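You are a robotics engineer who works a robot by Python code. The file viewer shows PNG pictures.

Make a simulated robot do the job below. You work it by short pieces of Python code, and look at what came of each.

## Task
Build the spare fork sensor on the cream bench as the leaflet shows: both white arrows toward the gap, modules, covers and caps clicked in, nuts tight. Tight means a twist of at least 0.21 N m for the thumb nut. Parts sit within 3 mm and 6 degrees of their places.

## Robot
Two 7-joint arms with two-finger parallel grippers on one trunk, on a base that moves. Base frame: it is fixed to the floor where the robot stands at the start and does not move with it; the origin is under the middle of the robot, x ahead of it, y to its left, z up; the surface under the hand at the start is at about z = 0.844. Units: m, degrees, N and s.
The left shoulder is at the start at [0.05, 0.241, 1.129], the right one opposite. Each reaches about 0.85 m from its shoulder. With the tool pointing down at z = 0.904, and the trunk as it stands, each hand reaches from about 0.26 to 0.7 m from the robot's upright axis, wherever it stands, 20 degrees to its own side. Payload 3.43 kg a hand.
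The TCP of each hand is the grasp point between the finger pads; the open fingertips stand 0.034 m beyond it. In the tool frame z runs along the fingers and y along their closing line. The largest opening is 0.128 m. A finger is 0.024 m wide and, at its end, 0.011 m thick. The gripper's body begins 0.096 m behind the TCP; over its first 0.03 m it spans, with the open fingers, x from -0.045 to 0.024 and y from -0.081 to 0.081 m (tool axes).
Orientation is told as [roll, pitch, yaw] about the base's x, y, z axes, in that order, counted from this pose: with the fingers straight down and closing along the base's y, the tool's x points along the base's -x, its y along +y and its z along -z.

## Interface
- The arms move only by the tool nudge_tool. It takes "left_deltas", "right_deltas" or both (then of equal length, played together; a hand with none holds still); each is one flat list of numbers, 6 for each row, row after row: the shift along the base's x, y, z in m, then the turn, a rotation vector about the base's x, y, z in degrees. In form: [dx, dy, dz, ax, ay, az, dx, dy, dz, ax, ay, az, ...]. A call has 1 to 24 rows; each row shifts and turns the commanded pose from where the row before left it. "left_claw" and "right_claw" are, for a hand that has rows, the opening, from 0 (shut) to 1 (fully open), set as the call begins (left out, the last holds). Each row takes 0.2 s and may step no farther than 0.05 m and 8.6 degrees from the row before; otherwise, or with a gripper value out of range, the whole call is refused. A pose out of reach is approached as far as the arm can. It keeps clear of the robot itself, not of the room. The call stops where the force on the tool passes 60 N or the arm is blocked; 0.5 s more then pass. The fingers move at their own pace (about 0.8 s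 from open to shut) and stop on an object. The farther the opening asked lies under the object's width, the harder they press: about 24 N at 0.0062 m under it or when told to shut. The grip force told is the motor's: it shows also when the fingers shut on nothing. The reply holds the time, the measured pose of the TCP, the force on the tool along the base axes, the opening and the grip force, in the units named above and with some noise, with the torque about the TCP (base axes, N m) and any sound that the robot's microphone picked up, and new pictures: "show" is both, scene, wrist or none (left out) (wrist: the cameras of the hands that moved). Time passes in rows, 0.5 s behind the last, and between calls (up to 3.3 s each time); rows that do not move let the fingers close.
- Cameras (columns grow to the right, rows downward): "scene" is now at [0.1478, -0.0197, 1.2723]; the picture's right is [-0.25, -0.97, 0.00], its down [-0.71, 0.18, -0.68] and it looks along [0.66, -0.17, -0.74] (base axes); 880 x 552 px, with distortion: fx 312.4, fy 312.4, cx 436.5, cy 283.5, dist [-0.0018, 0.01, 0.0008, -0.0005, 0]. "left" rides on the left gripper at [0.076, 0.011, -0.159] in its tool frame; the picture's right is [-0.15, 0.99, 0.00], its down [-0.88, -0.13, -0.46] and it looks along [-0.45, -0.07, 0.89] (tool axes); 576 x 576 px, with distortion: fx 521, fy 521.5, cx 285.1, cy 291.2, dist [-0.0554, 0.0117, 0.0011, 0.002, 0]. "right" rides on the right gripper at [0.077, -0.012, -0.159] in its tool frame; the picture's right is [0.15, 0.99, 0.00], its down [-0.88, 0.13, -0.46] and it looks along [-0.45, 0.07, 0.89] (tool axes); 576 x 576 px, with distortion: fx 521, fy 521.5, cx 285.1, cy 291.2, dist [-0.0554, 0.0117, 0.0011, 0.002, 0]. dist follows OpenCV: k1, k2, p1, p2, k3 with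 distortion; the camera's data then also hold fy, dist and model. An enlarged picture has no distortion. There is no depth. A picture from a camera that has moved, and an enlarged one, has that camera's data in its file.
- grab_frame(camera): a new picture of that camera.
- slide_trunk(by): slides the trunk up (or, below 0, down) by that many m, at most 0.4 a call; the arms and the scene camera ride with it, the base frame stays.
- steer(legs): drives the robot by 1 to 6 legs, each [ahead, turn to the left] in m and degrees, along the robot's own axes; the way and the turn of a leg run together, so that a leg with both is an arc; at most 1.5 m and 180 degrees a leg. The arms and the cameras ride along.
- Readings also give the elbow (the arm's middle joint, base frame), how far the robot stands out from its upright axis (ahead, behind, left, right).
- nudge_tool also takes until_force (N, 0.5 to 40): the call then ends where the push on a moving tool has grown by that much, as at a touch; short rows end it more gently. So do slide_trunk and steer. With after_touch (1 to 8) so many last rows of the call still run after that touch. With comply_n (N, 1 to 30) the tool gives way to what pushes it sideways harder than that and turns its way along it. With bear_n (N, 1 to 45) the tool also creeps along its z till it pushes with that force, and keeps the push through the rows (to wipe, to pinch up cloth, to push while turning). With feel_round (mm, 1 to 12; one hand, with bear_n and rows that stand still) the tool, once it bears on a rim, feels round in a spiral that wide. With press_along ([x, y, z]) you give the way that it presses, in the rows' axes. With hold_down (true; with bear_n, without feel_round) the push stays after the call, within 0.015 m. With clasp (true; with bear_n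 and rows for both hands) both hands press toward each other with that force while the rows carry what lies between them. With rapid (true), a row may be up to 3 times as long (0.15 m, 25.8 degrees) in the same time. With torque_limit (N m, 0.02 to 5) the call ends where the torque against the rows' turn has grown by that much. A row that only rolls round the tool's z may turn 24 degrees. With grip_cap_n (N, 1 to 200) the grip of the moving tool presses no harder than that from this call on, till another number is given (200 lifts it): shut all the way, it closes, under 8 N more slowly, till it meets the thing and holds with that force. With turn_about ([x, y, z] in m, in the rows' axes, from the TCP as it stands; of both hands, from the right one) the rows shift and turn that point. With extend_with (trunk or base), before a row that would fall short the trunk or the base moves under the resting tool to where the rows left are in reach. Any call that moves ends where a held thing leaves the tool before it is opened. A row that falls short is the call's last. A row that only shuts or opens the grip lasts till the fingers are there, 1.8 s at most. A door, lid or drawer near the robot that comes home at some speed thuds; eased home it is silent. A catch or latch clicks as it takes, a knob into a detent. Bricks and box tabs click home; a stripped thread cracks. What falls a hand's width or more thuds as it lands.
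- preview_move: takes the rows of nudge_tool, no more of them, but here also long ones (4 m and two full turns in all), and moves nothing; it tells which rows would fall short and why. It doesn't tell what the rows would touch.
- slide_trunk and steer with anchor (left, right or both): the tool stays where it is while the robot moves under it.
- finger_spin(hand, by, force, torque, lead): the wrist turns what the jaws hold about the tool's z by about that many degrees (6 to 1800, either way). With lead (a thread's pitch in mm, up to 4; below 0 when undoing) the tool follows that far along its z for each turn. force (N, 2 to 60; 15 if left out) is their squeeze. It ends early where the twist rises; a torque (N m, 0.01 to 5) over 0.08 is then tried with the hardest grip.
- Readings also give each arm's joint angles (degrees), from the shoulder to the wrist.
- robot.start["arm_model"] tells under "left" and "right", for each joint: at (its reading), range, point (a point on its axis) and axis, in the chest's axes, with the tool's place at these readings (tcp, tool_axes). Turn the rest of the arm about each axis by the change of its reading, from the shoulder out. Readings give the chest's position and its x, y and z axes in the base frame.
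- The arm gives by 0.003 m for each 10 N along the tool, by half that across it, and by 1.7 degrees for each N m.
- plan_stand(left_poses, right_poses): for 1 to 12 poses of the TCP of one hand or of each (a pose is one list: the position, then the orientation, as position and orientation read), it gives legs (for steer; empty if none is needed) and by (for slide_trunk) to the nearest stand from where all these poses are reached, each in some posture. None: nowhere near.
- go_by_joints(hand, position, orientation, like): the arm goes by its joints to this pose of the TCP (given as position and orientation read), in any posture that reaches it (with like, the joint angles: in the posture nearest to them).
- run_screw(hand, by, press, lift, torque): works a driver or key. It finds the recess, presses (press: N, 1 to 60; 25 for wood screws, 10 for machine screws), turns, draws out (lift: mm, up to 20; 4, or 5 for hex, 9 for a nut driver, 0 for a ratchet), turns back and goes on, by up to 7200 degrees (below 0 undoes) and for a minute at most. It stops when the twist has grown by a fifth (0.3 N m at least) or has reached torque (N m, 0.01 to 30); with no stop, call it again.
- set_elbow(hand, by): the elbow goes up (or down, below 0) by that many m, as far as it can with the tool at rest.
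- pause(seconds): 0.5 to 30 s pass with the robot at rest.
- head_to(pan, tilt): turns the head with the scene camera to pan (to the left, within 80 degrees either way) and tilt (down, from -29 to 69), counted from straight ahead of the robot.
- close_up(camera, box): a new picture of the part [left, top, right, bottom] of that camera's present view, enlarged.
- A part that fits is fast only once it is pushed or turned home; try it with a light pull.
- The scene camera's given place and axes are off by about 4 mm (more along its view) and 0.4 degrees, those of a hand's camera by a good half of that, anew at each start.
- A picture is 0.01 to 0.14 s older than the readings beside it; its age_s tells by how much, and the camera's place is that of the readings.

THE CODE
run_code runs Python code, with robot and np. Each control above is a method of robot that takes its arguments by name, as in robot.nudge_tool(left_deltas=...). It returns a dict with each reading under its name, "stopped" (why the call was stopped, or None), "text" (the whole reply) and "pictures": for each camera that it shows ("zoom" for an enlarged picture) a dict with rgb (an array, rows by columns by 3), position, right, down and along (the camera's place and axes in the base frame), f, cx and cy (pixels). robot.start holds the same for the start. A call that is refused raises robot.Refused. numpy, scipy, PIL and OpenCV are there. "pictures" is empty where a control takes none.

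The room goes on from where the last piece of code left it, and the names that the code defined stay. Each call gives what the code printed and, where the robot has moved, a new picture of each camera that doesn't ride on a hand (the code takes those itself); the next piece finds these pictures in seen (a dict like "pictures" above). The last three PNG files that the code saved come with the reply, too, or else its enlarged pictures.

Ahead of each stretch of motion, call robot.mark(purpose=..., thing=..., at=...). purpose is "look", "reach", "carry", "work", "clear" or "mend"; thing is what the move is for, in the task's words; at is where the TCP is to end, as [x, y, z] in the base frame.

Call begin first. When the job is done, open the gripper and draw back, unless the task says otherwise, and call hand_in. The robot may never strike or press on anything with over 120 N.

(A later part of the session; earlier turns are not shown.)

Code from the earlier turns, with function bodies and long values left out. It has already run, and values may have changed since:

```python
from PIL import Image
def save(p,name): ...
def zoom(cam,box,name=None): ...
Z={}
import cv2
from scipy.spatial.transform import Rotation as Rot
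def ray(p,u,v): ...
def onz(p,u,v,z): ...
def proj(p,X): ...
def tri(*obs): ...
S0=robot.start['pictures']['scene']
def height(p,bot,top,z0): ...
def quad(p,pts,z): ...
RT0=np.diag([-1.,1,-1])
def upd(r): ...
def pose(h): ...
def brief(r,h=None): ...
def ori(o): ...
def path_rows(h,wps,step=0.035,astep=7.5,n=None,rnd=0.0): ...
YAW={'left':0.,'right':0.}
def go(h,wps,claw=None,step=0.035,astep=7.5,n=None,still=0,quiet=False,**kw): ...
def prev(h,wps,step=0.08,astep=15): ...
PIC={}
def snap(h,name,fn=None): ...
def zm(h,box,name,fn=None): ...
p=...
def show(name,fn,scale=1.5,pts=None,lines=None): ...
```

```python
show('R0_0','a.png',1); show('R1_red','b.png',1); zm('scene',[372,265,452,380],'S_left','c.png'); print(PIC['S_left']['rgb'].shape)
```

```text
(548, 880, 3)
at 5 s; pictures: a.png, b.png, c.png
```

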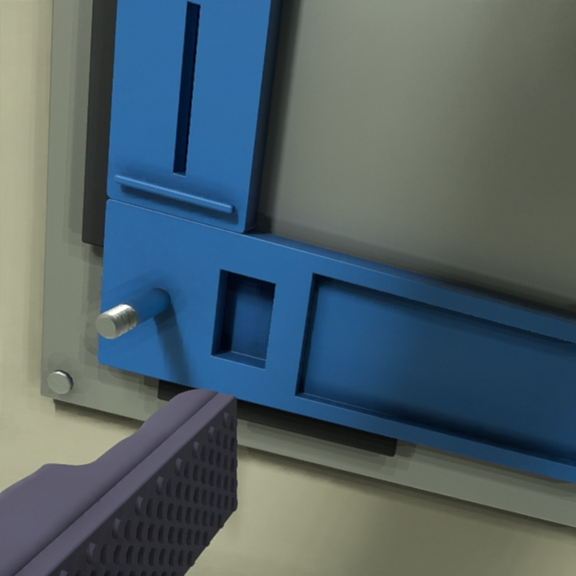

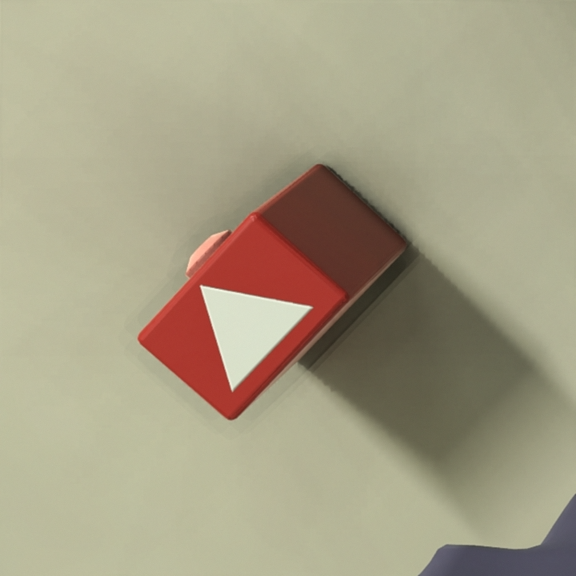

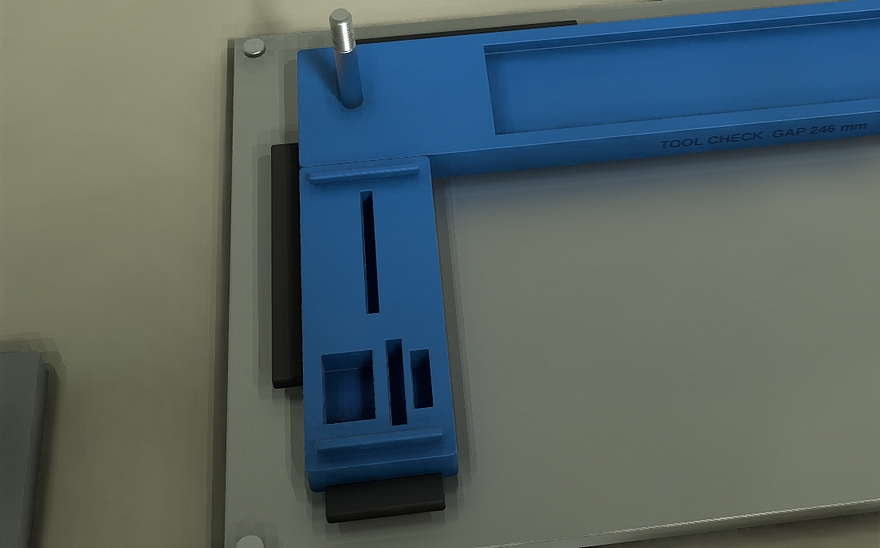

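```python
from scipy.optimize import least_squares
PIC['S_fork']=Z['fork']; PIC['S_fork']['cam']='scene'; PIC['S_right']=Z['right']; PIC['S_right']['cam']='scene'
# housing params (mm): each rect: u centre, v centre (right side negative, mirrored for left), L (u), W (v)
HP=dict(mod=[-62,156,25,16],ap=[-62,141,31,5],lens=[-62,132,21,6],brd=[-5,146,52,4],term=[62,-115,27,18],main=[62,0,36,196],stud=[62,146,45,0])
def hpt(HP,name):
    k,side,c=name.split('.')
    u,v,L,W=HP[k]; s={'L':1,'R':-1,'0':1}[side]
    if k=='stud': return np.array([u,s*v,L])/1000
    du={'f':-1,'b':1}[c[0]]*L/2
    dv={'o':s,'i':-s,'l':1,'r':-1}[c[1]]*W/2
    return np.array([u+du,s*v+dv,0])/1000
OBS={
'R1_prong':{'mod.R.fo':(165,256),'mod.R.fi':(253,213),'mod.R.bi':(324,362),'mod.R.bo':(239,404),'ap.R.fo':(267,180),'ap.R.fi':(297,166),'ap.R.bi':(383,355),'ap.R.bo':(356,369),'lens.R.fo':(324,191),'lens.R.fi':(357,175),'lens.R.bi':(415,304),'lens.R.bo':(384,320),'brd.R.fo':(357,444),'brd.R.fi':(378,435)},
'R1_back':{'brd.R.bo':(144,158),'brd.R.bi':(161,150),'term.0.fr':(285,240),'term.0.fl':(372,204),'term.0.bl':(427,335),'term.0.br':(342,369),'main.0.fr':(416,149),'stud.R.t':(229,439),'boltBR':(153,546)},
'R0_0':{'brd.R.fo':(187,2),'brd.R.fi':(200,3),'brd.R.bo':(173,172),'brd.R.bi':(186,173),'term.0.fr':(220,269),'term.0.fl':(276,283),'term.0.bl':(266,367),'term.0.br':(211,354),'main.0.fr':(313,273),'main.0.br':(296,395),'stud.R.t':(108,325),'boltBR':(59,383)},
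'R0_1':{'main.0.fl':(272,415),'main.0.bl':(229,522),'brd.L.fi':(476,254),'brd.L.fo':(487,256),'brd.L.bo':(421,396),'brd.L.bi':(411,394),'lens.L.fi':(487,126),'lens.L.fo':(503,131),'lens.L.bo':(474,197),'lens.L.bi':(458,193),'ap.L.fi':(517,118),'ap.L.fo':(533,122),'ap.L.bo':(488,219),'ap.L.bi':(473,215),'mod.L.fi':(540,137),'mod.L.bo':(547,226),'mod.L.bi':(504,214)},
'R2_back':{'brd.R.bo':(281,141),'brd.R.bi':(294,122),'term.0.fr':(454,120),'term.0.fl':(520,19),'stud.R.t':(565,287),'boltBR':(477,494)},
'R2_red':{'redA':(203,311),'redB':(341,242),'redC':(314,416)},
'R1_red':{'redA':(200,285),'redB':(313,307),'redC':(232,392)},
'S_right':{'redA':(329,412),'redB':(293,399),'redC':(324,385)},
'S_left':{'mod.L.bo':(321,355),'mod.L.bi':(372,350),'mod.L.fi':(376,418),'mod.L.fo':(324,424),'ap.L.bo':(385,341),'ap.L.bi':(401,339),'ap.L.fi':(407,424),'ap.L.fo':(390,426),'lens.L.bo':(410,351),'lens.L.bi':(429,349),'lens.L.fi':(433,406),'lens.L.fo':(414,408),'brd.L.bo':(360,192),'brd.L.bi':(372,191),'brd.L.fi':(379,312),'brd.L.fo':(366,314),'main.0.bl':(484,46),'main.0.fl':(495,135),'stud.L.t':(340,15)},
'S_fork':{'main.0.bl':(204,149),'main.0.fl':(211,207),'main.0.br':(528,120),'main.0.fr':(552,173),'term.0.bl':(551,126),'term.0.br':(581,123),'term.0.fr':(600,159),'term.0.fl':(568,163),'stud.L.t':(111,129),'stud.R.t':(643,83),'mod.R.bi':(699,284),'mod.R.bo':(725,281),'mod.R.fo':(749,320),'mod.R.fi':(721,324),'brd.R.bi':(642,192),'brd.R.fo':(687,262)},
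}
FREE={'boltBR':[0.52,-0.37,0.855],'redA':[0.38,-0.42,0.868],'redB':[0.39,-0.41,0.868],'redC':[0.39,-0.43,0.868]}
HPOSE=np.array([0.45,-0.178,0.868,-7.])
MOUNT={c:np.zeros(6) for c in('left','right','scene')}
def station(p): return (p['cam'],)+tuple(np.round(p['position'],4))
def corr(p,m,s=np.zeros(6)):
    """m: mount correction in camera axes (mm, deg); s: station correction in base axes"""
    C=np.stack([p['right'],p['down'],p['along']],1); U,_,V=np.linalg.svd(C); C=U@V
    q=dict(p); q['position']=np.array(p['position'])+C@m[:3]/1000+s[:3]/1000
    C2=Rot.from_rotvec(s[3:],degrees=True).as_matrix()@C@Rot.from_rotvec(m[3:],degrees=True).as_matrix()
    q['right'],q['down'],q['along']=C2.T; return q
def H2B(X,H=None):
    H=HPOSE if H is None else H
    return ori(H[3]).apply(X)+H[:3]
STA={}
def bundle(sp=1.0,sr=0.1,verbose=True):
    global HPOSE
    hk=list(HP); fk=list(FREE); sk=sorted({station(PIC[n]) for n in OBS}); ck=list(MOUNT)
    x0=np.r_[np.ravel([HP[k] for k in hk]),np.ravel([FREE[k] for k in fk])*1000,HPOSE[:3]*1000,HPOSE[3],np.ravel([MOUNT[c] for c in ck]),np.ravel([STA.get(s,np.zeros(6)) for s in sk])]
    def un(x):
        i=0; hp={k:x[4*j:4*j+4] for j,k in enumerate(hk)}; i=4*len(hk)
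        fr={k:x[i+3*j:i+3*j+3]/1000 for j,k in enumerate(fk)}; i+=3*len(fk)
        H=np.r_[x[i:i+3]/1000,x[i+3]]; i+=4
        M={c:x[i+6*j:i+6*j+6] for j,c in enumerate(ck)}; i+=6*len(ck)
        S={s:x[i+6*j:i+6*j+6] for j,s in enumerate(sk)}
        return hp,fr,H,M,S
    def res(x,det=False):
        hp,fr,H,M,S=un(x); out=[]; D={}
        for n,o in OBS.items():
            p=PIC[n]; q=corr(p,M[p['cam']],S[station(p)])
            X=np.array([fr[k] if k in fr else H2B(hpt(hp,k),H) for k in o])
            e=proj(q,X)-np.array(list(o.values())); out.append(e.ravel()/0.8); D[n]=np.sqrt((e**2).mean())
        for c in ck: out.append(M[c]/(np.r_[4,4,6,.4,.4,.4] if c=='scene' else np.r_[2,2,3,.25,.25,.25]))
        for s in sk: out.append(S[s]/np.r_[sp,sp,sp,sr,sr,sr])
        out.append([hp['mod'][0]+62,hp['stud'][3]])
        return D if det else np.concatenate(out)
    r=least_squares(res,x0,loss='soft_l1',f_scale=2); hp,fr,HPOSE,M,S=un(r.x)
    HP.update(hp); FREE.update(fr); MOUNT.update(M); STA.update(S)
    if verbose:
        print(res(r.x,True)); 
        for k in HP: print(k,HP[k].round(2))
        print(FREE); print('H',HPOSE); print(MOUNT)
        for s in S: print(s[0],np.array(s[1:]),S[s].round(2))
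bundle()
```

```text
{'R1_prong': np.float64(0.4596106306421048), 'R1_back': np.float64(0.549480274946236), 'R0_0': np.float64(0.8615856504080762), 'R0_1': np.float64(0.5283612826052494), 'R2_back': np.float64(0.4726027912702527), 'R2_red': np.float64(0.14596691049006438), 'R1_red': np.float64(0.15543170490113972), 'S_right': np.float64(1.1211915970664392), 'S_left': np.float64(0.37671571562410017), 'S_fork': np.float64(0.670780694374792)}
mod [-62.   154.47  24.67  15.89]
ap [-62.06 139.59  30.79   5.22]
lens [-62.   131.68  20.86   5.78]
brd [-10.42 145.53  50.58   3.89]
term [  57.39 -119.63   30.8    18.95]
main [ 57.36   0.06  44.42 196.36]
stud [ 57.42 148.47  44.53  -0.  ]
{'boltBR': array([ 0.5194, -0.3798,  0.8559]), 'redA': array([ 0.3741, -0.4286,  0.8709]), 'redB': array([ 0.3833, -0.4184,  0.8712]), 'redC': array([ 0.3865, -0.4342,  0.8711])}
H [ 0.4404 -0.1831  0.8672 -6.739 ]
{'left': array([ 0., -0.,  0., -0.,  0.,  0.]), 'right': array([ 0.6201,  0.0856, -0.3011,  0.1273,  0.0427,  0.1061]), 'scene': array([ 4.6986,  2.1537, -2.2891, -0.1487,  0.1711, -0.1651])}
right [ 0.3602 -0.2726  1.1831] [ 0.48  0.56 -0.89 -0.05 -0.03  0.05]
right [ 0.3608 -0.349   1.1231] [-0.26 -0.03  0.04  0.03 -0.01 -0.  ]
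right [ 0.3906 -0.2064  1.2224] [-0.01 -0.3   0.89  0.01  0.05 -0.06]
scene [ 0.1478 -0.0197  1.2723] [-0.29 -0.2   0.19 -0.   -0.   -0.01]
scene [ 0.1478 -0.0197  1.2732] [ 0.09 -0.01 -0.23 -0.01  0.01  0.01]
at 5 s; pictures: none, as the robot has not moved
```

```python
def C(name):
    p=PIC[name] if isinstance(name,str) else name
    return corr(p,MOUNT[p['cam']],STA.get(station(p),np.zeros(6)))
quad(C('R2_red'),[(204,173),(375,196),(335,456),(172,434)],0.871)
print('dome top/bottom',tri((C('R2_red'),168,280),(C('R1_red'),200,243)), tri((C('S_right'),326,431),(C('R2_red'),170,282)))
print('bottom corner',height(C('R1_red'),(410,245),(349,298),0.845), tri((C('R1_red'),410,245),(C('R2_red'),376,130)), tri((C('R1_red'),321,163),(C('R2_red'),220,106)))
# pocket depth: vertical corner edge of module pocket, back-outer corner
def depth(q,top,uv):
    o,d=ray(q,*uv); t=((top[:2]-o[:2])@d[:2])/(d[:2]@d[:2]); return top[2]-(o+t*d)[2]
print('pocket depth',depth(C('S_left'),H2B(hpt(HP,'mod.L.bo')),(326,371)), depth(C('R1_prong'),H2B(hpt(HP,'mod.R.bo')),(250,386)), 'term',depth(C('R1_back'),H2B(hpt(HP,'term.0.bl')),(419,318)),'main',depth(C('S_left'),H2B(hpt(HP,'main.0.bl')),(485,54)))
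# tool frame from the camera
def toolframe(p):
    """TCP pose implied by the (uncorrected) camera data and the mean nominal mount"""
    Cc=np.stack([p['right'],p['down'],p['along']],1); U,_,V=np.linalg.svd(Cc); Cc=U@V
    M=MNT[p['cam']]; Rt=Cc@M[1].T
    return np.array(p['position'])-Rt@M[0],Rt
def mk(pos,right,along):
    right=np.array(right);along=np.array(along); A=np.stack([right,np.cross(along,right),along],1); U,_,V=np.linalg.svd(A); return np.array(pos),U@V
MNT={'right':mk([0.077,-0.012,-0.159],[0.1468,0.9892,-0.0005],[-0.4506,0.0673,0.8902]),'left':mk([0.076,0.011,-0.159],[-0.1475,0.989,-0.0005],[-0.4515,-0.0673,0.8897])}
q=C('R2_fing'); t,Rt=toolframe(PIC['R2_fing'])
for uv in [(122,207),(420,250)]:
    o,d=ray(q,*uv); o=Rt.T@(o-t); d=Rt.T@d; print((o+d*(0.034-o[2])/d[2])*1000)
print(t)
zm('right',[190,190,270,270],'tmp','a.png'); zm('right',[310,205,390,285],'tmp','b.png'); zm('scene',[615,215,725,325],'tmp','c.png')
```

```text
centre [ 0.3799 -0.427   0.871 ]
   [ 0.3702 -0.4169  0.871 ] len 14.8 ang 12.7
   [ 0.3847 -0.4137  0.871 ] len 24.0 ang -78.2
   [ 0.3896 -0.4371  0.871 ] len 14.7 ang -167.6
   [ 0.3752 -0.4403  0.871 ] len 23.9 ang 102.1
dome top/bottom (array([ 0.3706, -0.4302,  0.8606]), [0.12, 0.12]) (array([ 0.3712, -0.4294,  0.8626]), [0.46, 0.46])
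bottom corner (array([ 0.3852, -0.4145,  0.845 ]), np.float64(0.024841292717074137)) (array([ 0.3851, -0.4144,  0.8453]), [0.12, 0.12]) (array([ 0.3707, -0.4174,  0.8452]), [0.21, 0.21])
pocket depth 0.0094040082600928 0.01621729780710357 term 0.009280681664023849 main 0.004284253003658978
[ 11.2266 -22.2243  34.    ]
[11.0244 18.6926 34.    ]
[ 0.388  -0.4221  0.9641]
at 5 s; pictures: a.png, b.png, c.png
```

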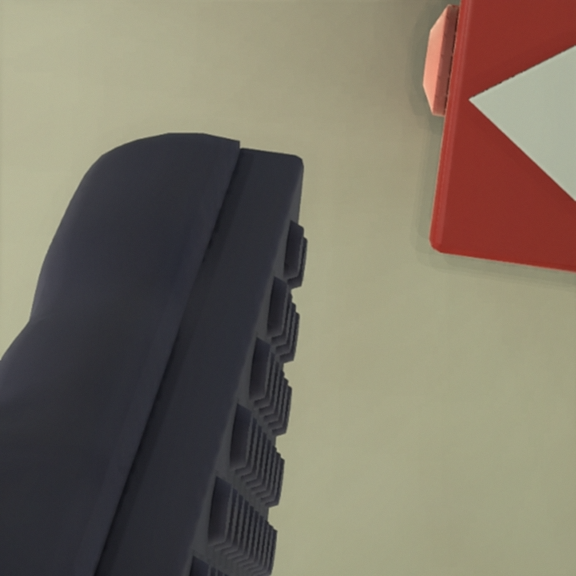

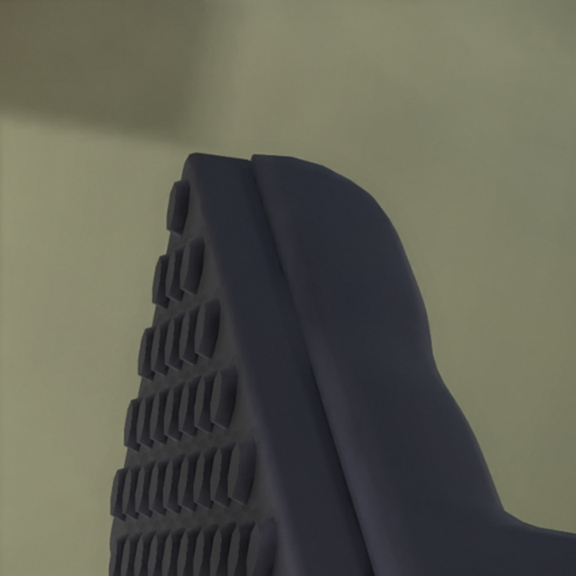

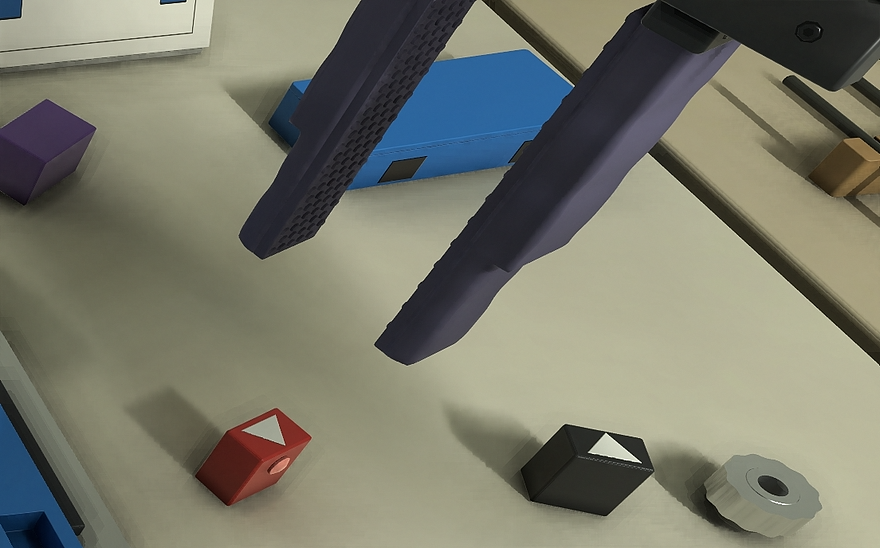

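```python
def toolcam(p,m):
    """camera of picture p expressed in the tool frame, with mount correction m"""
    q=dict(p); M=MNT[p['cam']]; q['position']=M[0]; q['right'],q['down'],q['along']=M[1].T
    return corr(q,m)
FOBS=[('R2_fing',0.0384,(122,207),(420,250))]
PIC['R0']['w']=0.1282
def bundle(sp=1.0,sr=0.1,verbose=True):
    global HPOSE
    hk=list(HP); fk=list(FREE); sk=sorted({station(PIC[n]) for n in OBS}); ck=list(MOUNT)
    x0=np.r_[np.ravel([HP[k] for k in hk]),np.ravel([FREE[k] for k in fk])*1000,HPOSE[:3]*1000,HPOSE[3],np.ravel([MOUNT[c] for c in ck]),np.ravel([STA.get(s,np.zeros(6)) for s in sk]),11.5,1.2]
    def un(x):
        i=0; hp={k:x[4*j:4*j+4] for j,k in enumerate(hk)}; i=4*len(hk)
        fr={k:x[i+3*j:i+3*j+3]/1000 for j,k in enumerate(fk)}; i+=3*len(fk)
        H=np.r_[x[i:i+3]/1000,x[i+3]]; i+=4
        M={c:x[i+6*j:i+6*j+6] for j,c in enumerate(ck)}; i+=6*len(ck)
        S={s:x[i+6*j:i+6*j+6] for j,s in enumerate(sk)}
        return hp,fr,H,M,S
    def res(x,det=False):
        hp,fr,H,M,S=un(x); out=[]; D={}
        for n,o in OBS.items():
            p=PIC[n]; q=corr(p,M[p['cam']],S[station(p)])
            X=np.array([fr[k] if k in fr else H2B(hpt(hp,k),H) for k in o])
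            e=proj(q,X)-np.array(list(o.values())); out.append(e.ravel()/0.8); D[n]=round(float(np.sqrt((e**2).mean())),2)
        for n,w,a,b in FOBS:
            q=toolcam(PIC[n],M[PIC[n]['cam']]); y=w/2+x[-1]/1000
            e=proj(q,np.array([[x[-2]/1000,-y,0.034],[x[-2]/1000,y,0.034]]))-np.array([a,b]); out.append(e.ravel()/(PIC[n]['f']*0.0002/0.2)); D['f'+n]=e.ravel().round(1)
        for c in ck: out.append(M[c]/(np.r_[4,4,6,.4,.4,.4] if c=='scene' else np.r_[2,2,3,.25,.25,.25]))
        for s in sk: out.append(S[s]/np.r_[sp,sp,sp,sr,sr,sr])
        out.append([hp['mod'][0]+62,hp['stud'][3],(x[-2]-11.5)/0.7,(x[-1]-1.2)/0.4])
        return D if det else np.concatenate(out)
    r=least_squares(res,x0,loss='soft_l1',f_scale=2); hp,fr,HPOSE,M,S=un(r.x)
    HP.update(hp); FREE.update(fr); MOUNT.update(M); STA.update(S)
    if verbose:
        print(res(r.x,True),r.x[-2:]); 
        for k in HP: print(k,HP[k].round(2))
        print(FREE); print('H',HPOSE); print(MOUNT)
        for s in S: print(s[0],np.array(s[1:]),S[s].round(2))
bundle()
def truetool(p,q=None):
    """tool pose (pos, 3x3) implied by the corrected camera q of picture p"""
    q=C(p) if q is None else q; tc=toolcam(p,MOUNT[p['cam']])
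    Cb=np.stack([q['right'],q['down'],q['along']],1); Ct=np.stack([tc['right'],tc['down'],tc['along']],1)
    Rt=Cb@Ct.T; return q['position']-Rt@tc['position'],Rt
def eul(Rt): return Rot.from_matrix(Rt@RT0).as_euler('xyz',degrees=True)
for n in ['R0','R1','R2']:
    t,Rt=truetool(PIC[n]); print(n,t,eul(Rt),PIC[n]['tcp'],PIC[n]['ori'])
P=quad(C('R2_red'),[(204,173),(375,196),(335,456),(172,434)],FREE['redA'][2])
```

```text
{'R1_prong': 0.46, 'R1_back': 0.54, 'R0_0': 0.87, 'R0_1': 0.53, 'R2_back': 0.47, 'R2_red': 0.15, 'R1_red': 0.15, 'S_right': 1.12, 'S_left': 0.38, 'S_fork': 0.67, 'fR2_fing': array([ 0.1,  0.3,  0.2, -0.3])} [11.3685  1.2237]
mod [-62.   154.74  24.71  15.92]
ap [-62.06 139.84  30.84   5.23]
lens [-61.99 131.9   20.89   5.79]
brd [-10.33 145.78  50.67   3.9 ]
term [  57.61 -119.84   30.86   18.98]
main [ 57.58   0.06  44.51 196.71]
stud [ 57.63 148.74  44.61   0.  ]
{'boltBR': array([ 0.5206, -0.3786,  0.855 ]), 'redA': array([ 0.3752, -0.4278,  0.87  ]), 'redB': array([ 0.3843, -0.4177,  0.8704]), 'redC': array([ 0.3876, -0.4334,  0.8703])}
H [ 0.4407 -0.1817  0.8664 -6.5883]
{'left': array([-0., -0.,  0.,  0.,  0., -0.]), 'right': array([ 2.0263, -0.1147, -0.062 ,  0.1167,  0.1095, -0.0249]), 'scene': array([ 3.988 ,  2.6511, -2.6319, -0.1522,  0.0739, -0.273 ])}
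right [ 0.3602 -0.2726  1.1831] [ 0.39  0.38 -0.88 -0.05 -0.03  0.05]
right [ 0.3608 -0.349   1.1231] [-0.71  0.25 -0.01  0.04  0.01 -0.  ]
right [ 0.3906 -0.2064  1.2224] [ 0.51 -0.46  0.97 -0.    0.02 -0.05]
scene [ 0.1478 -0.0197  1.2723] [-0.29 -0.17  0.18 -0.   -0.   -0.  ]
scene [ 0.1478 -0.0197  1.2732] [ 0.07 -0.01 -0.23 -0.01  0.01  0.01]
R0 [ 0.468  -0.1953  1.0643] [-0.1015  0.0636 -0.1028] [ 0.4698 -0.1942  1.0643] [-0.1  0.1 -0.1]
R1 [ 0.4282 -0.3118  1.0234] [  0.0302  -0.147  -39.1891] [ 0.4291 -0.3117  1.0245] [  0.   -0.1 -39.2]
R2 [ 0.3873 -0.4217  0.9641] [ -0.2526  -0.0196 -77.9113] [ 0.3877 -0.4201  0.9649] [ -0.2  -0.1 -77.9]
centre [ 0.381  -0.4263  0.87  ]
   [ 0.3712 -0.4162  0.87  ] len 14.8 ang 12.9
   [ 0.3857 -0.4129  0.87  ] len 24.0 ang -78.0
   [ 0.3907 -0.4364  0.87  ] len 14.7 ang -167.5
   [ 0.3763 -0.4396  0.87  ] len 23.9 ang 102.2
at 5 s; pictures: none, as the robot has not moved
```

```python
def rel(h,d,rv=(0,0,0),n=None,claw=None,still=0,step=0.03,quiet=False,**kw):
    d=np.array(d,float); rv=np.array(rv,float)
    N=n or max(1,int(np.ceil(max(np.linalg.norm(d)/step,np.linalg.norm(rv)/7)*1.2)))
    t=np.linspace(0,1,N+1); w=0.35 if N>3 else 0; s=np.diff((1-w)*t+w*(3*t*t-2*t**3))
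    rows=np.r_[s[:,None]*np.r_[d,rv][None],np.zeros((still,6))]
    a={h+'_deltas':[float(x) for x in rows.ravel()]}
    if claw is not None: a[h+'_claw']=float(claw)
    r=upd(robot.nudge_tool(**a,**kw)); YAW[h]+=rv[2]
    if not quiet: brief(r,h)
    return r
def grip(h,claw,n=1,**kw):
    return rel(h,[0,0,0],n=n,claw=claw,**kw)
def rotto(Rt,o):
    return (ori(o)*Rot.from_matrix(Rt@RT0).inv()).as_rotvec(degrees=True)
t,Rt=truetool(PIC['R2'])
tgt=np.array([0.381,-0.4263,0.892])
robot.mark(purpose='reach',thing='red module',at=list(tgt))
rel('right',tgt-t,rotto(Rt,-77.7),n=4)
snap('right','R3'); zm('right',[215,150,355,290],'R3_z','a.png')
grip('right',0)
snap('right','R4'); zm('right',[225,170,345,290],'R4_z','b.png')
```

```text
right p [0.3821, -0.4259, 0.8935] o [0.5, 0.1, -77.7] F [-0.5, -0.1, 0.5] T [0.02, -0.01, 0.0] w 0.0384 g 0.0 q [94.9, 83.5, -95.4, 110.8, -89.7, 88.9, -75.1]
t 6.4 stopped: None ["right joints allow a turn about the tool's z of: [240.0, -90.0]"]
right p [0.3821, -0.4259, 0.8937] o [0.5, 0.1, -77.7] F [0.3, -1.0, 0.3] T [-0.01, 0.03, -0.02] w 0.0142 g 23.8 q [94.9, 83.6, -95.4, 110.8, -89.7, 89.0, -75.1]
t 7.3 stopped: None ["right joints allow a turn about the tool's z of: [240.0, -90.0]"]
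at 7 s; pictures: scene, a.png, b.png
```

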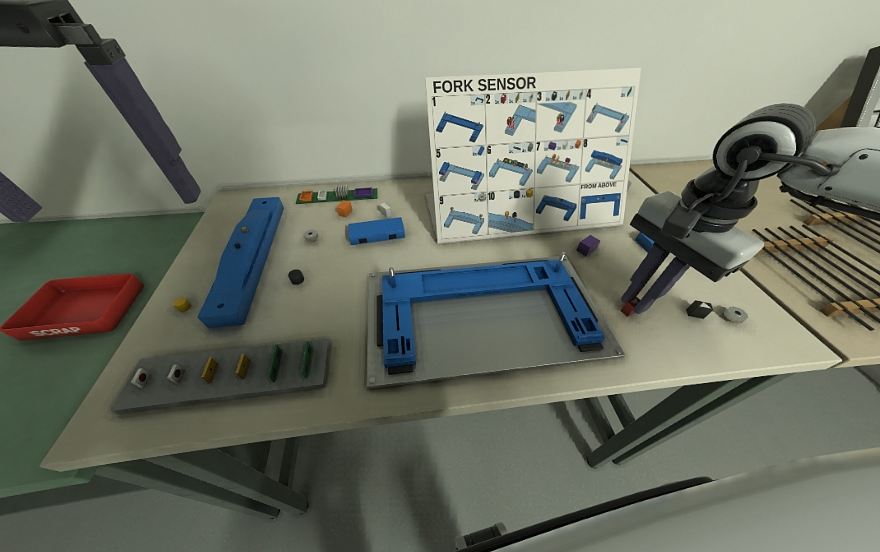

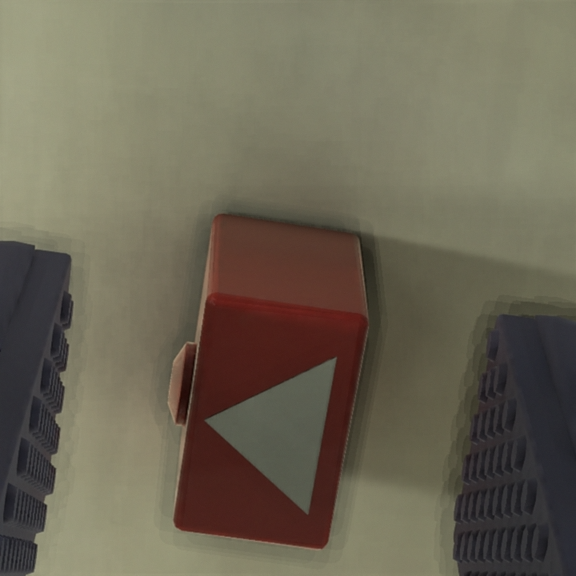

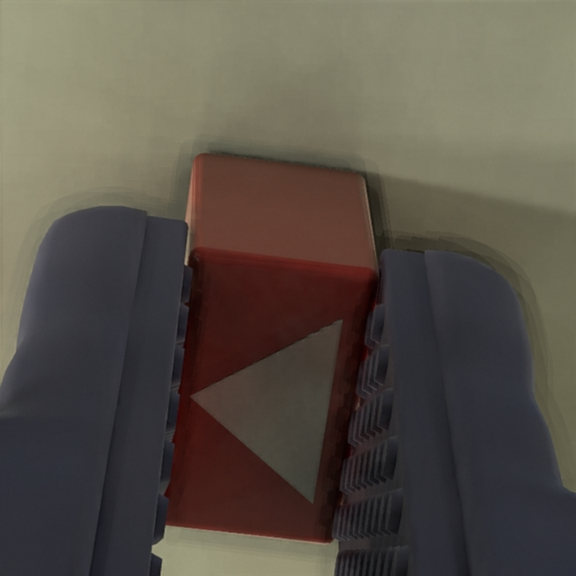

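```python
OBS['R3_z']={'redA':(204,420),'redB':(336,357),'redC':(308,515)}
bundle(verbose=False)
t,Rt=truetool(PIC['R3_z']); print(t,eul(Rt),STA[station(PIC['R3_z'])],FREE)
STA[station(PIC['R4_z'])]=STA[station(PIC['R3_z'])]
t,Rt=truetool(PIC['R4_z']); zr=np.mean([FREE['red'+k][2] for k in 'ABC'])
q=C('R4_z')
Pw=np.array([onz(q,u,v,zr) for u,v in [(189,397),(343,319),(314,504)]]); print(Pw-np.array([FREE['red'+k] for k in 'ABC']))
# module centre from the triangle (offset taken from the earlier top-face fit)
tri0=np.array([FREE['red'+k] for k in 'ABC']); cen0=np.array([onz(C('R2_red'),u,v,zr) for u,v in [(204,173),(375,196),(335,456),(172,434)]]).mean(0)
cen=cen0+(Pw-tri0).mean(0); e=Pw[2]-Pw[1]; ang=np.degrees(np.arctan2(e[1],e[0])); e0=tri0[2]-tri0[1]
print('centre',cen,'angle',ang,np.degrees(np.arctan2(e0[1],e0[0])),'in tool',Rt.T@(cen-t)*1000, eul(Rt))
HELD={'right':dict(c=Rt.T@(cen-t),R=Rt.T@ori(ang).as_matrix(),h=0.0255)}
pocket=H2B([-0.062,HP['mod'][1]/1000,0]); print(pocket)
Rt2=ori(HPOSE[3]).as_matrix()@HELD['right']['R'].T; print(eul(Rt2))
tgt=pocket+[0,0,0.0255+0.008]-Rt2@HELD['right']['c']; print(tgt)
prev('right',[([0.382,-0.41,0.95],-75),([0.395,-0.06,0.955],-12),(tgt,list(eul(Rt2)))])
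```

```text
[ 0.381  -0.4279  0.8938] [  0.3721   0.1709 -77.6163] [ 0.3133  0.5789 -0.3375  0.0243 -0.0104 -0.0113] {'boltBR': array([ 0.5202, -0.3787,  0.8556]), 'redA': array([ 0.3748, -0.428 ,  0.8706]), 'redB': array([ 0.384 , -0.4178,  0.8709]), 'redC': array([ 0.3872, -0.4335,  0.8709])}
[[ 0.     -0.0003  0.0002]
 [-0.0001 -0.     -0.0001]
 [ 0.0003  0.     -0.0001]]
centre [ 0.3807 -0.4264  0.8708] angle -76.95657288329691 -78.19886318034084 in tool [ 1.4159 -0.1018 23.1362] [  0.3769   0.1683 -77.628 ]
[ 0.3966 -0.0211  0.867 ]
[ 0.3769  0.1683 -7.2626]
[ 0.3981 -0.0213  0.9236]
every row is in reach
at 7 s; pictures: scene
```

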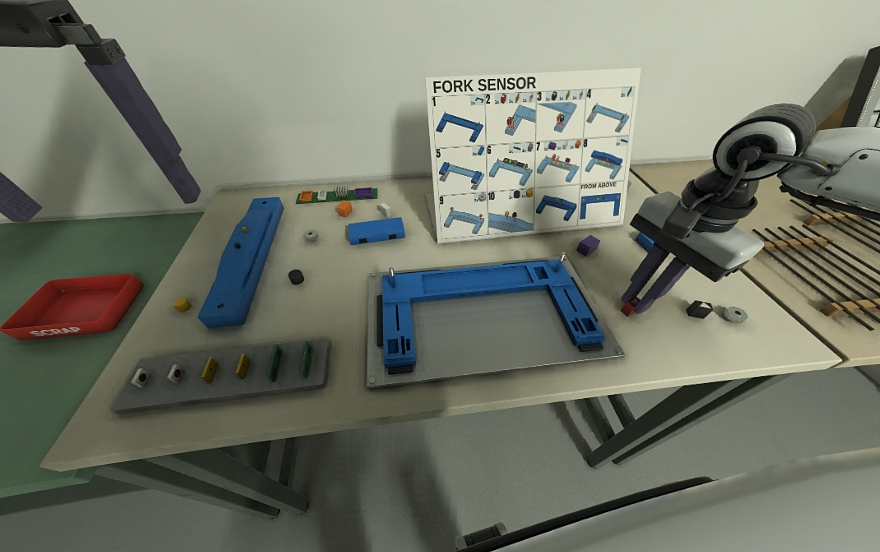

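```python
HELD['right']['R']=Rt.T@ori(-77.5).as_matrix()
robot.mark(purpose='carry',thing='red module',at=[0.398,-0.021,0.906])
go('right',[([0.382,-0.418,0.94],-76),([0.396,-0.06,0.945],-11),([0.3985,-0.0205,0.9255],[0.2,0.1,-6.7])],step=0.04,still=1)
snap('right','R5','a.png'); zm('right',[205,150,365,310],'R5_z','b.png'); zm('scene',[372,305,442,380],'S5','c.png')
```

```text
right p [0.3987, -0.0213, 0.9241] o [-0.1, -0.1, -6.3] F [-0.1, 0.4, 0.7] T [0.01, 0.0, 0.0] w 0.0142 g 24.2 q [98.2, 17.9, -93.7, 102.7, -82.8, 87.2, -89.2]
t 10.7 stopped: None ["right joints allow a turn about the tool's z of: [300.0, -80.0]"]
at 11 s; pictures: scene, a.png, b.png, c.png
```

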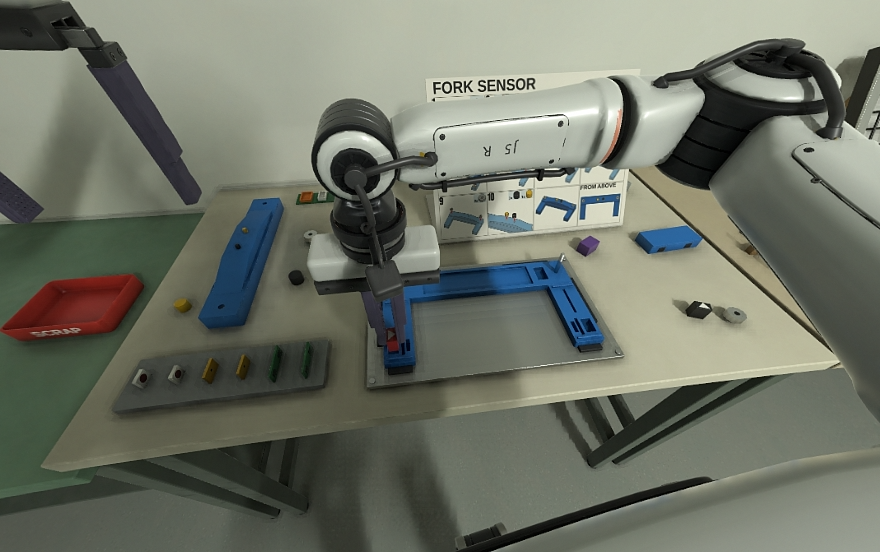

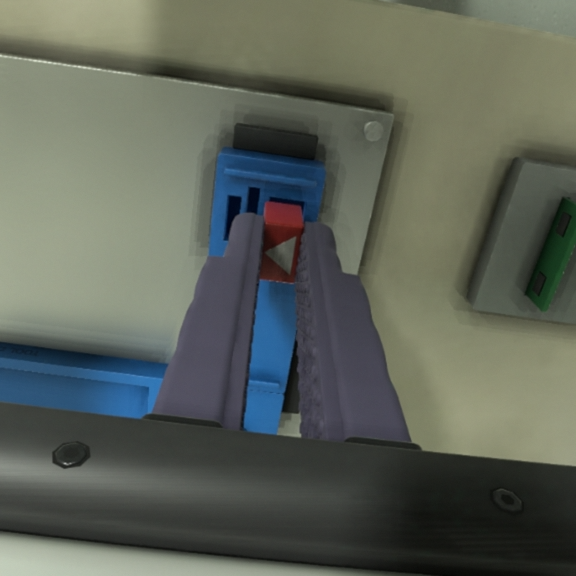

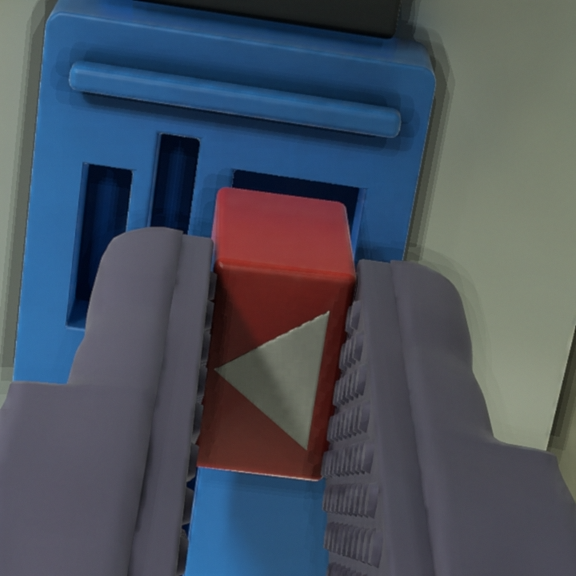

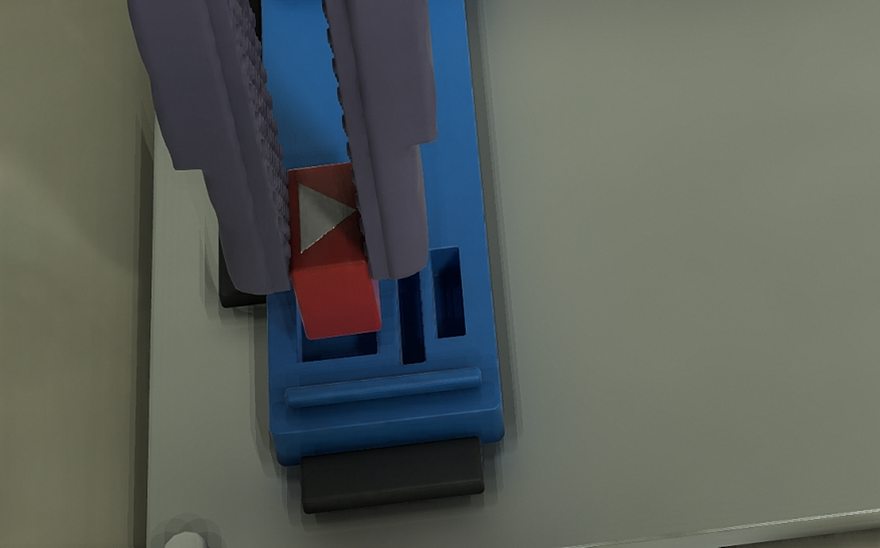

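```python
OBS['R5_z']={'mod.L.fi':(233,170),'mod.L.fo':(366,188),'ap.L.fi':(158,133),'ap.L.fo':(201,138),'lens.L.fi':(83,163),'lens.L.fo':(134,170),'lens.L.bi':(66,326)}
OBS['S5']={'mod.L.fo':(301,362),'mod.L.fi':(378,354),'ap.L.fo':(402,364),'ap.L.fi':(426,361),'lens.L.fo':(438,339),'lens.L.fi':(466,335),'lens.L.bi':(459,247),'lens.L.bo':(429,250)}
bundle()
def B2H(X): return ori(HPOSE[3]).inv().apply(np.array(X)-HPOSE[:3])
def heldpose(h,name):
    t,Rt=truetool(PIC[name]); c=t+Rt@HELD[h]['c']; Rp=Rt@HELD[h]['R']
    return c,Rp,t,Rt
c,Rp,t,Rt=heldpose('right','R5_z'); print('tool',t,eul(Rt)); print('part top in H',B2H(c)*1000,Rot.from_matrix(ori(HPOSE[3]).inv().as_matrix()@Rp).as_euler('xyz',degrees=True))
def boxlines(c,Rp,L,W,Hh):
    K=[c+Rp@np.array([a*L/2,b*W/2,-z*Hh]) for z in(0,1) for a,b in((1,1),(1,-1),(-1,-1),(-1,1))]
    return [(K[i],K[(i+1)%4]) for i in range(4)]+[(K[4+i],K[4+(i+1)%4]) for i in range(4)]+[(K[i],K[4+i]) for i in range(4)]
def rectlines(k,side):
    cs=['fo','fi','bi','bo'] if side!='0' else ['fl','fr','br','bl']
    K=[H2B(hpt(HP,f'{k}.{side}.{x}')) for x in cs]; return [(K[i],K[(i+1)%4]) for i in range(4)]
ln=boxlines(c,Rp,0.024,0.015,0.0255)+rectlines('mod','L')
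show(C('R5_z'),'a.png',1.5,lines=ln); show(C('S5'),'b.png',1,lines=ln)
```

```text
{'R1_prong': 0.49, 'R1_back': 0.54, 'R0_0': 0.87, 'R0_1': 0.57, 'R2_back': 0.47, 'R2_red': 0.17, 'R1_red': 0.13, 'S_right': 1.14, 'S_left': 0.38, 'S_fork': 0.67, 'R3_z': 0.18, 'R5_z': 0.57, 'S5': 0.74, 'fR2_fing': array([ 0.2,  0.4,  0.2, -0.3])} [11.5216  1.2652]
mod [-62.   154.47  24.68  15.87]
ap [-62.04 139.62  30.77   5.12]
lens [-61.99 131.72  20.91   5.91]
brd [-10.41 145.55  50.58   3.9 ]
term [  57.41 -119.66   30.8    18.95]
main [ 57.38   0.05  44.43 196.4 ]
stud [ 57.43 148.5   44.55   0.  ]
{'boltBR': array([ 0.52  , -0.3785,  0.8562]), 'redA': array([ 0.3748, -0.4277,  0.8712]), 'redB': array([ 0.3839, -0.4175,  0.8715]), 'redC': array([ 0.3872, -0.4332,  0.8715])}
H [ 0.4403 -0.1819  0.8676 -6.5813]
{'left': array([ 0.,  0., -0.,  0., -0.,  0.]), 'right': array([ 2.0252, -0.1541, -0.5877,  0.1272,  0.1137, -0.0117]), 'scene': array([ 4.3964,  2.0645, -3.2238, -0.1731,  0.0779, -0.2695])}
right [ 0.3186 -0.0258  1.0829] [-0.02 -0.02 -0.32  0.01  0.01 -0.03]
right [ 0.3515 -0.3565  1.0533] [ 0.35  0.63 -0.26  0.02 -0.01 -0.01]
right [ 0.3602 -0.2726  1.1831] [ 0.31  0.14 -0.7  -0.07 -0.03  0.06]
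right [ 0.3608 -0.349   1.1231] [-0.94  0.04  0.28  0.03  0.01  0.01]
right [ 0.3906 -0.2064  1.2224] [ 0.44 -0.59  1.13 -0.01  0.02 -0.04]
scene [ 0.1477 -0.02    1.2749] [-0.25  0.11  0.34  0.01  0.01 -0.01]
scene [ 0.1478 -0.0197  1.2723] [-0.14 -0.24 -0.01 -0.01 -0.01  0.  ]
scene [ 0.1478 -0.0197  1.2732] [ 0.18 -0.06 -0.35 -0.01  0.01  0.02]
tool [ 0.3968 -0.0228  0.9237] [-0.0713 -0.1342 -6.437 ]
part top in H [-62.8734 152.9955  33.0136] [-0.4489 -0.3014  0.2735]
at 11 s; pictures: a.png, b.png
```

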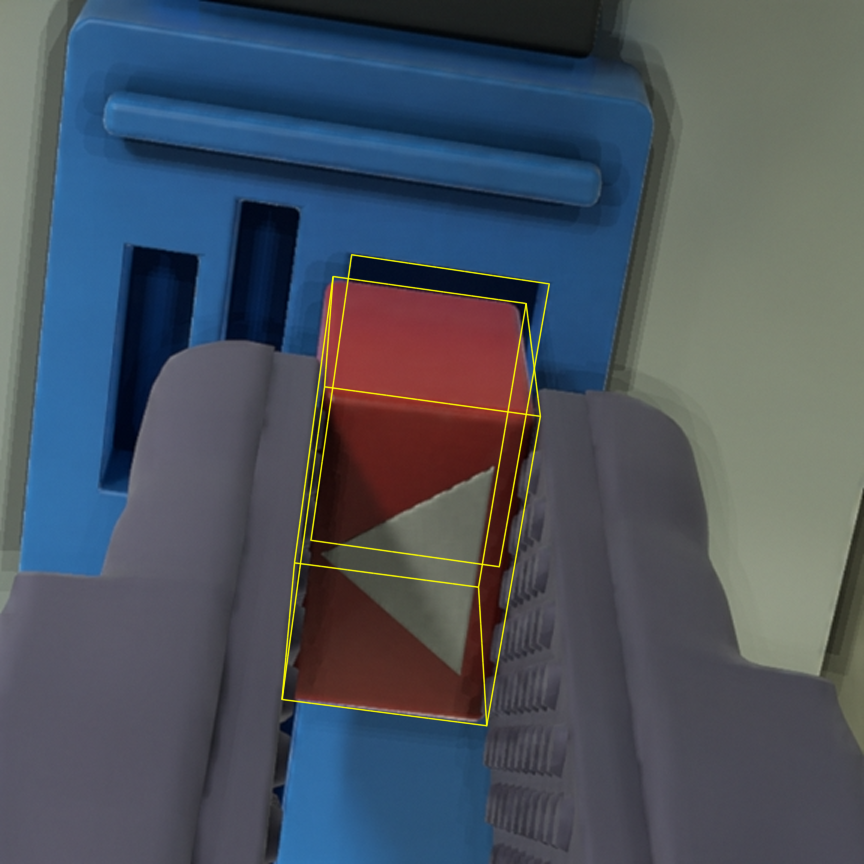

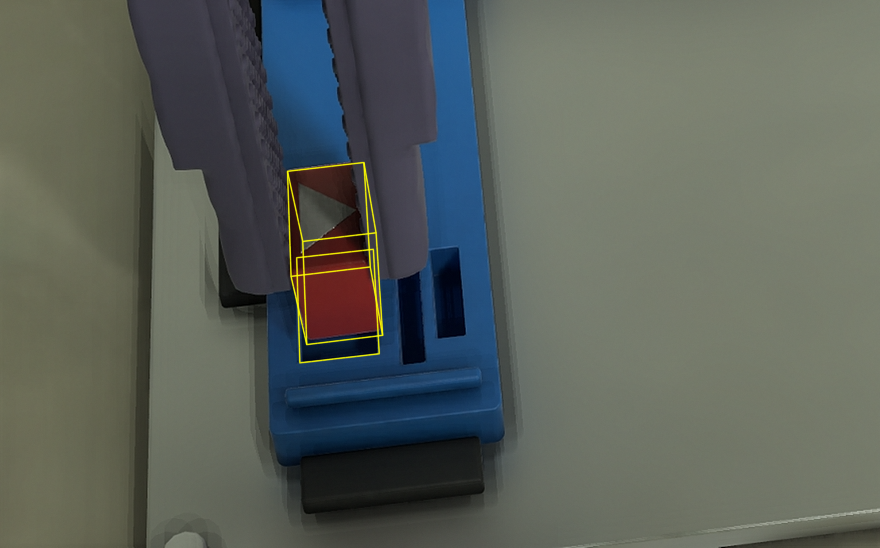

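```python
def delta_for(h,name,c_t,R_t):
    c,Rp,t,Rt=heldpose(h,name)
    dR=R_t@Rp.T; t2=c_t-dR@Rt@HELD[h]['c']
    return t2-t,Rot.from_matrix(dR).as_rotvec(degrees=True)
HELD['right']['c']=HELD['right']['c']+np.array([-0.00015,-0.0003,0])
RH=ori(HPOSE[3]).as_matrix()
d,rv=delta_for('right','R5_z',H2B([-0.062,HP['mod'][1]/1000,0.0255+0.002]),RH); print(d*1000,rv)
rel('right',d,rv,n=2,still=1)
zm('right',[205,150,365,310],'R6_z','a.png'); zm('scene',[372,305,442,380],'S6','b.png')
```

```text
[ 1.0223  1.4755 -5.5184] [ 0.4799  0.2491 -0.2724]
right p [0.3982, -0.0212, 0.9192] o [0.4, 0.3, -6.9] F [0.0, 0.2, 0.7] T [0.0, 0.01, 0.03] w 0.0142 g 23.9 q [97.4, 18.1, -94.0, 102.5, -83.2, 86.4, -89.1]
t 11.3 stopped: None ["right joints allow a turn about the tool's z of: [300.0, -80.0]"]
at 11 s; pictures: scene, a.png, b.png
```

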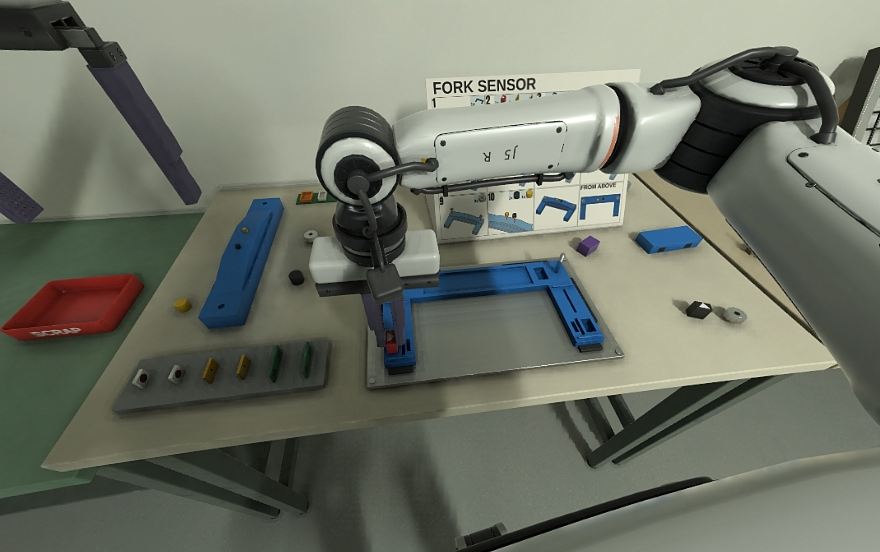

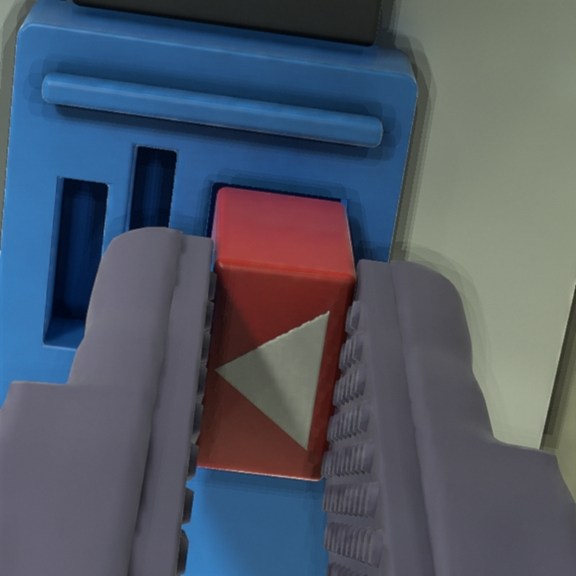

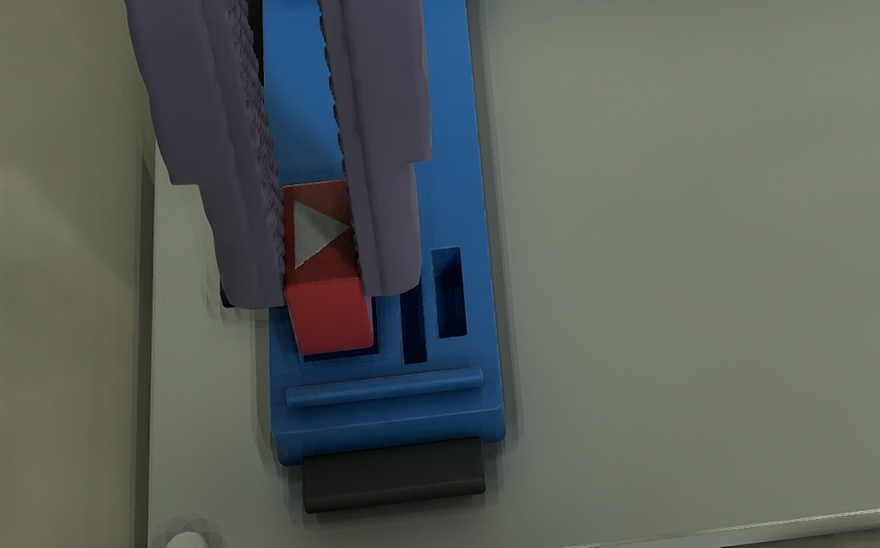

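```python
def locate(name,obs,sp=1.2,sr=0.08,verbose=True,pts=None):
    """station correction of one picture from known housing points"""
    p=PIC[name]; X=np.array([(pts[k] if pts and k in pts else FREE[k] if k in FREE else H2B(hpt(HP,k))) for k in obs]); U=np.array(list(obs.values()),float)
    f=lambda s:np.r_[((proj(corr(p,MOUNT[p['cam']],s),X)-U)/0.8).ravel(),s/np.r_[sp,sp,sp,sr,sr,sr]]
    r=least_squares(f,np.zeros(6),loss='soft_l1',f_scale=2); STA[station(p)]=r.x
    if verbose: print(name,'station',r.x.round(2),'res px',(r.fun[:-6]*0.8).round(1))
def report(h,name):
    c,Rp,t,Rt=heldpose(h,name); b=c-Rp[:,2]*HELD[h]['h']
    print('tool',t,eul(Rt).round(2),'| bottom in H',(B2H(b)*1000).round(2),'rot in H',Rot.from_matrix(ori(HPOSE[3]).inv().as_matrix()@Rp).as_euler('xyz',degrees=True).round(2))
o={'mod.L.fi':(210,182),'mod.L.fo':(346,201),'ap.L.fi':(134,145),'ap.L.fo':(179,150),'lens.L.fi':(57,177),'lens.L.fo':(110,183),'lens.L.bi':(42,343)}
locate('R6_z',o); OBS['R6_z']=o
report('right','R5_z'); report('right','R6_z')
print(toolframe(PIC['R5_z'])[0],toolframe(PIC['R6_z'])[0])
```

```text
R6_z station [-0.13 -0.36 -0.36 -0.01  0.01  0.05] res px [ 1.6 -0.3  0.2 -0.9 -0.5 -0.1 -1.4  1.   0.8 -0.3 -1.5  0.6  0.6 -0.1]
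tool [ 0.3968 -0.0228  0.9237] [-0.07 -0.13 -6.44] | bottom in H [-62.59 152.5    7.52] rot in H [-0.45 -0.3   0.27]
tool [ 0.397  -0.021   0.9189] [ 0.51  0.23 -6.86] | bottom in H [-62.89 154.83   2.63] rot in H [ 0.13  0.06 -0.15]
[ 0.3968 -0.0227  0.9241] [ 0.3972 -0.0206  0.9192]
at 11 s; pictures: none, as the robot has not moved
```

```python
def rows(h,R,claw=None,quiet=False,**kw):
    a={h+'_deltas':[float(x) for x in np.array(R,float).ravel()]}
    if claw is not None: a[h+'_claw']=float(claw)
    r=upd(robot.nudge_tool(**a,**kw))
    if not quiet: brief(r,h)
    return r
def dH(du,dv,dz): return ori(HPOSE[3]).apply(np.array([du,dv,dz])/1000.)
def row(d,rv=(0,0,0)): return np.r_[d,rv]
robot.mark(purpose='work',thing='red module',at=[0.398,-0.021,0.906])
rows('right',[row(dH(0.95,-0.35,-0.8))]+[row(dH(0,0,-2))]*7,until_force=5)
p=zm('right',[205,150,365,310],'R7_z','a.png'); print(toolframe(p)[0])
```

```text
right p [0.399, -0.0215, 0.9051] o [0.3, 0.3, -6.9] F [0.3, -0.3, 1.1] T [0.02, -0.01, 0.0] w 0.0142 g 24.1 q [96.1, 18.0, -95.0, 102.5, -84.7, 85.3, -89.1]
t 13.2 stopped: None ["right joints allow a turn about the tool's z of: [290.0, -80.0]"]
[ 0.3982 -0.0209  0.9051]
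at 13 s; pictures: scene, a.png
```

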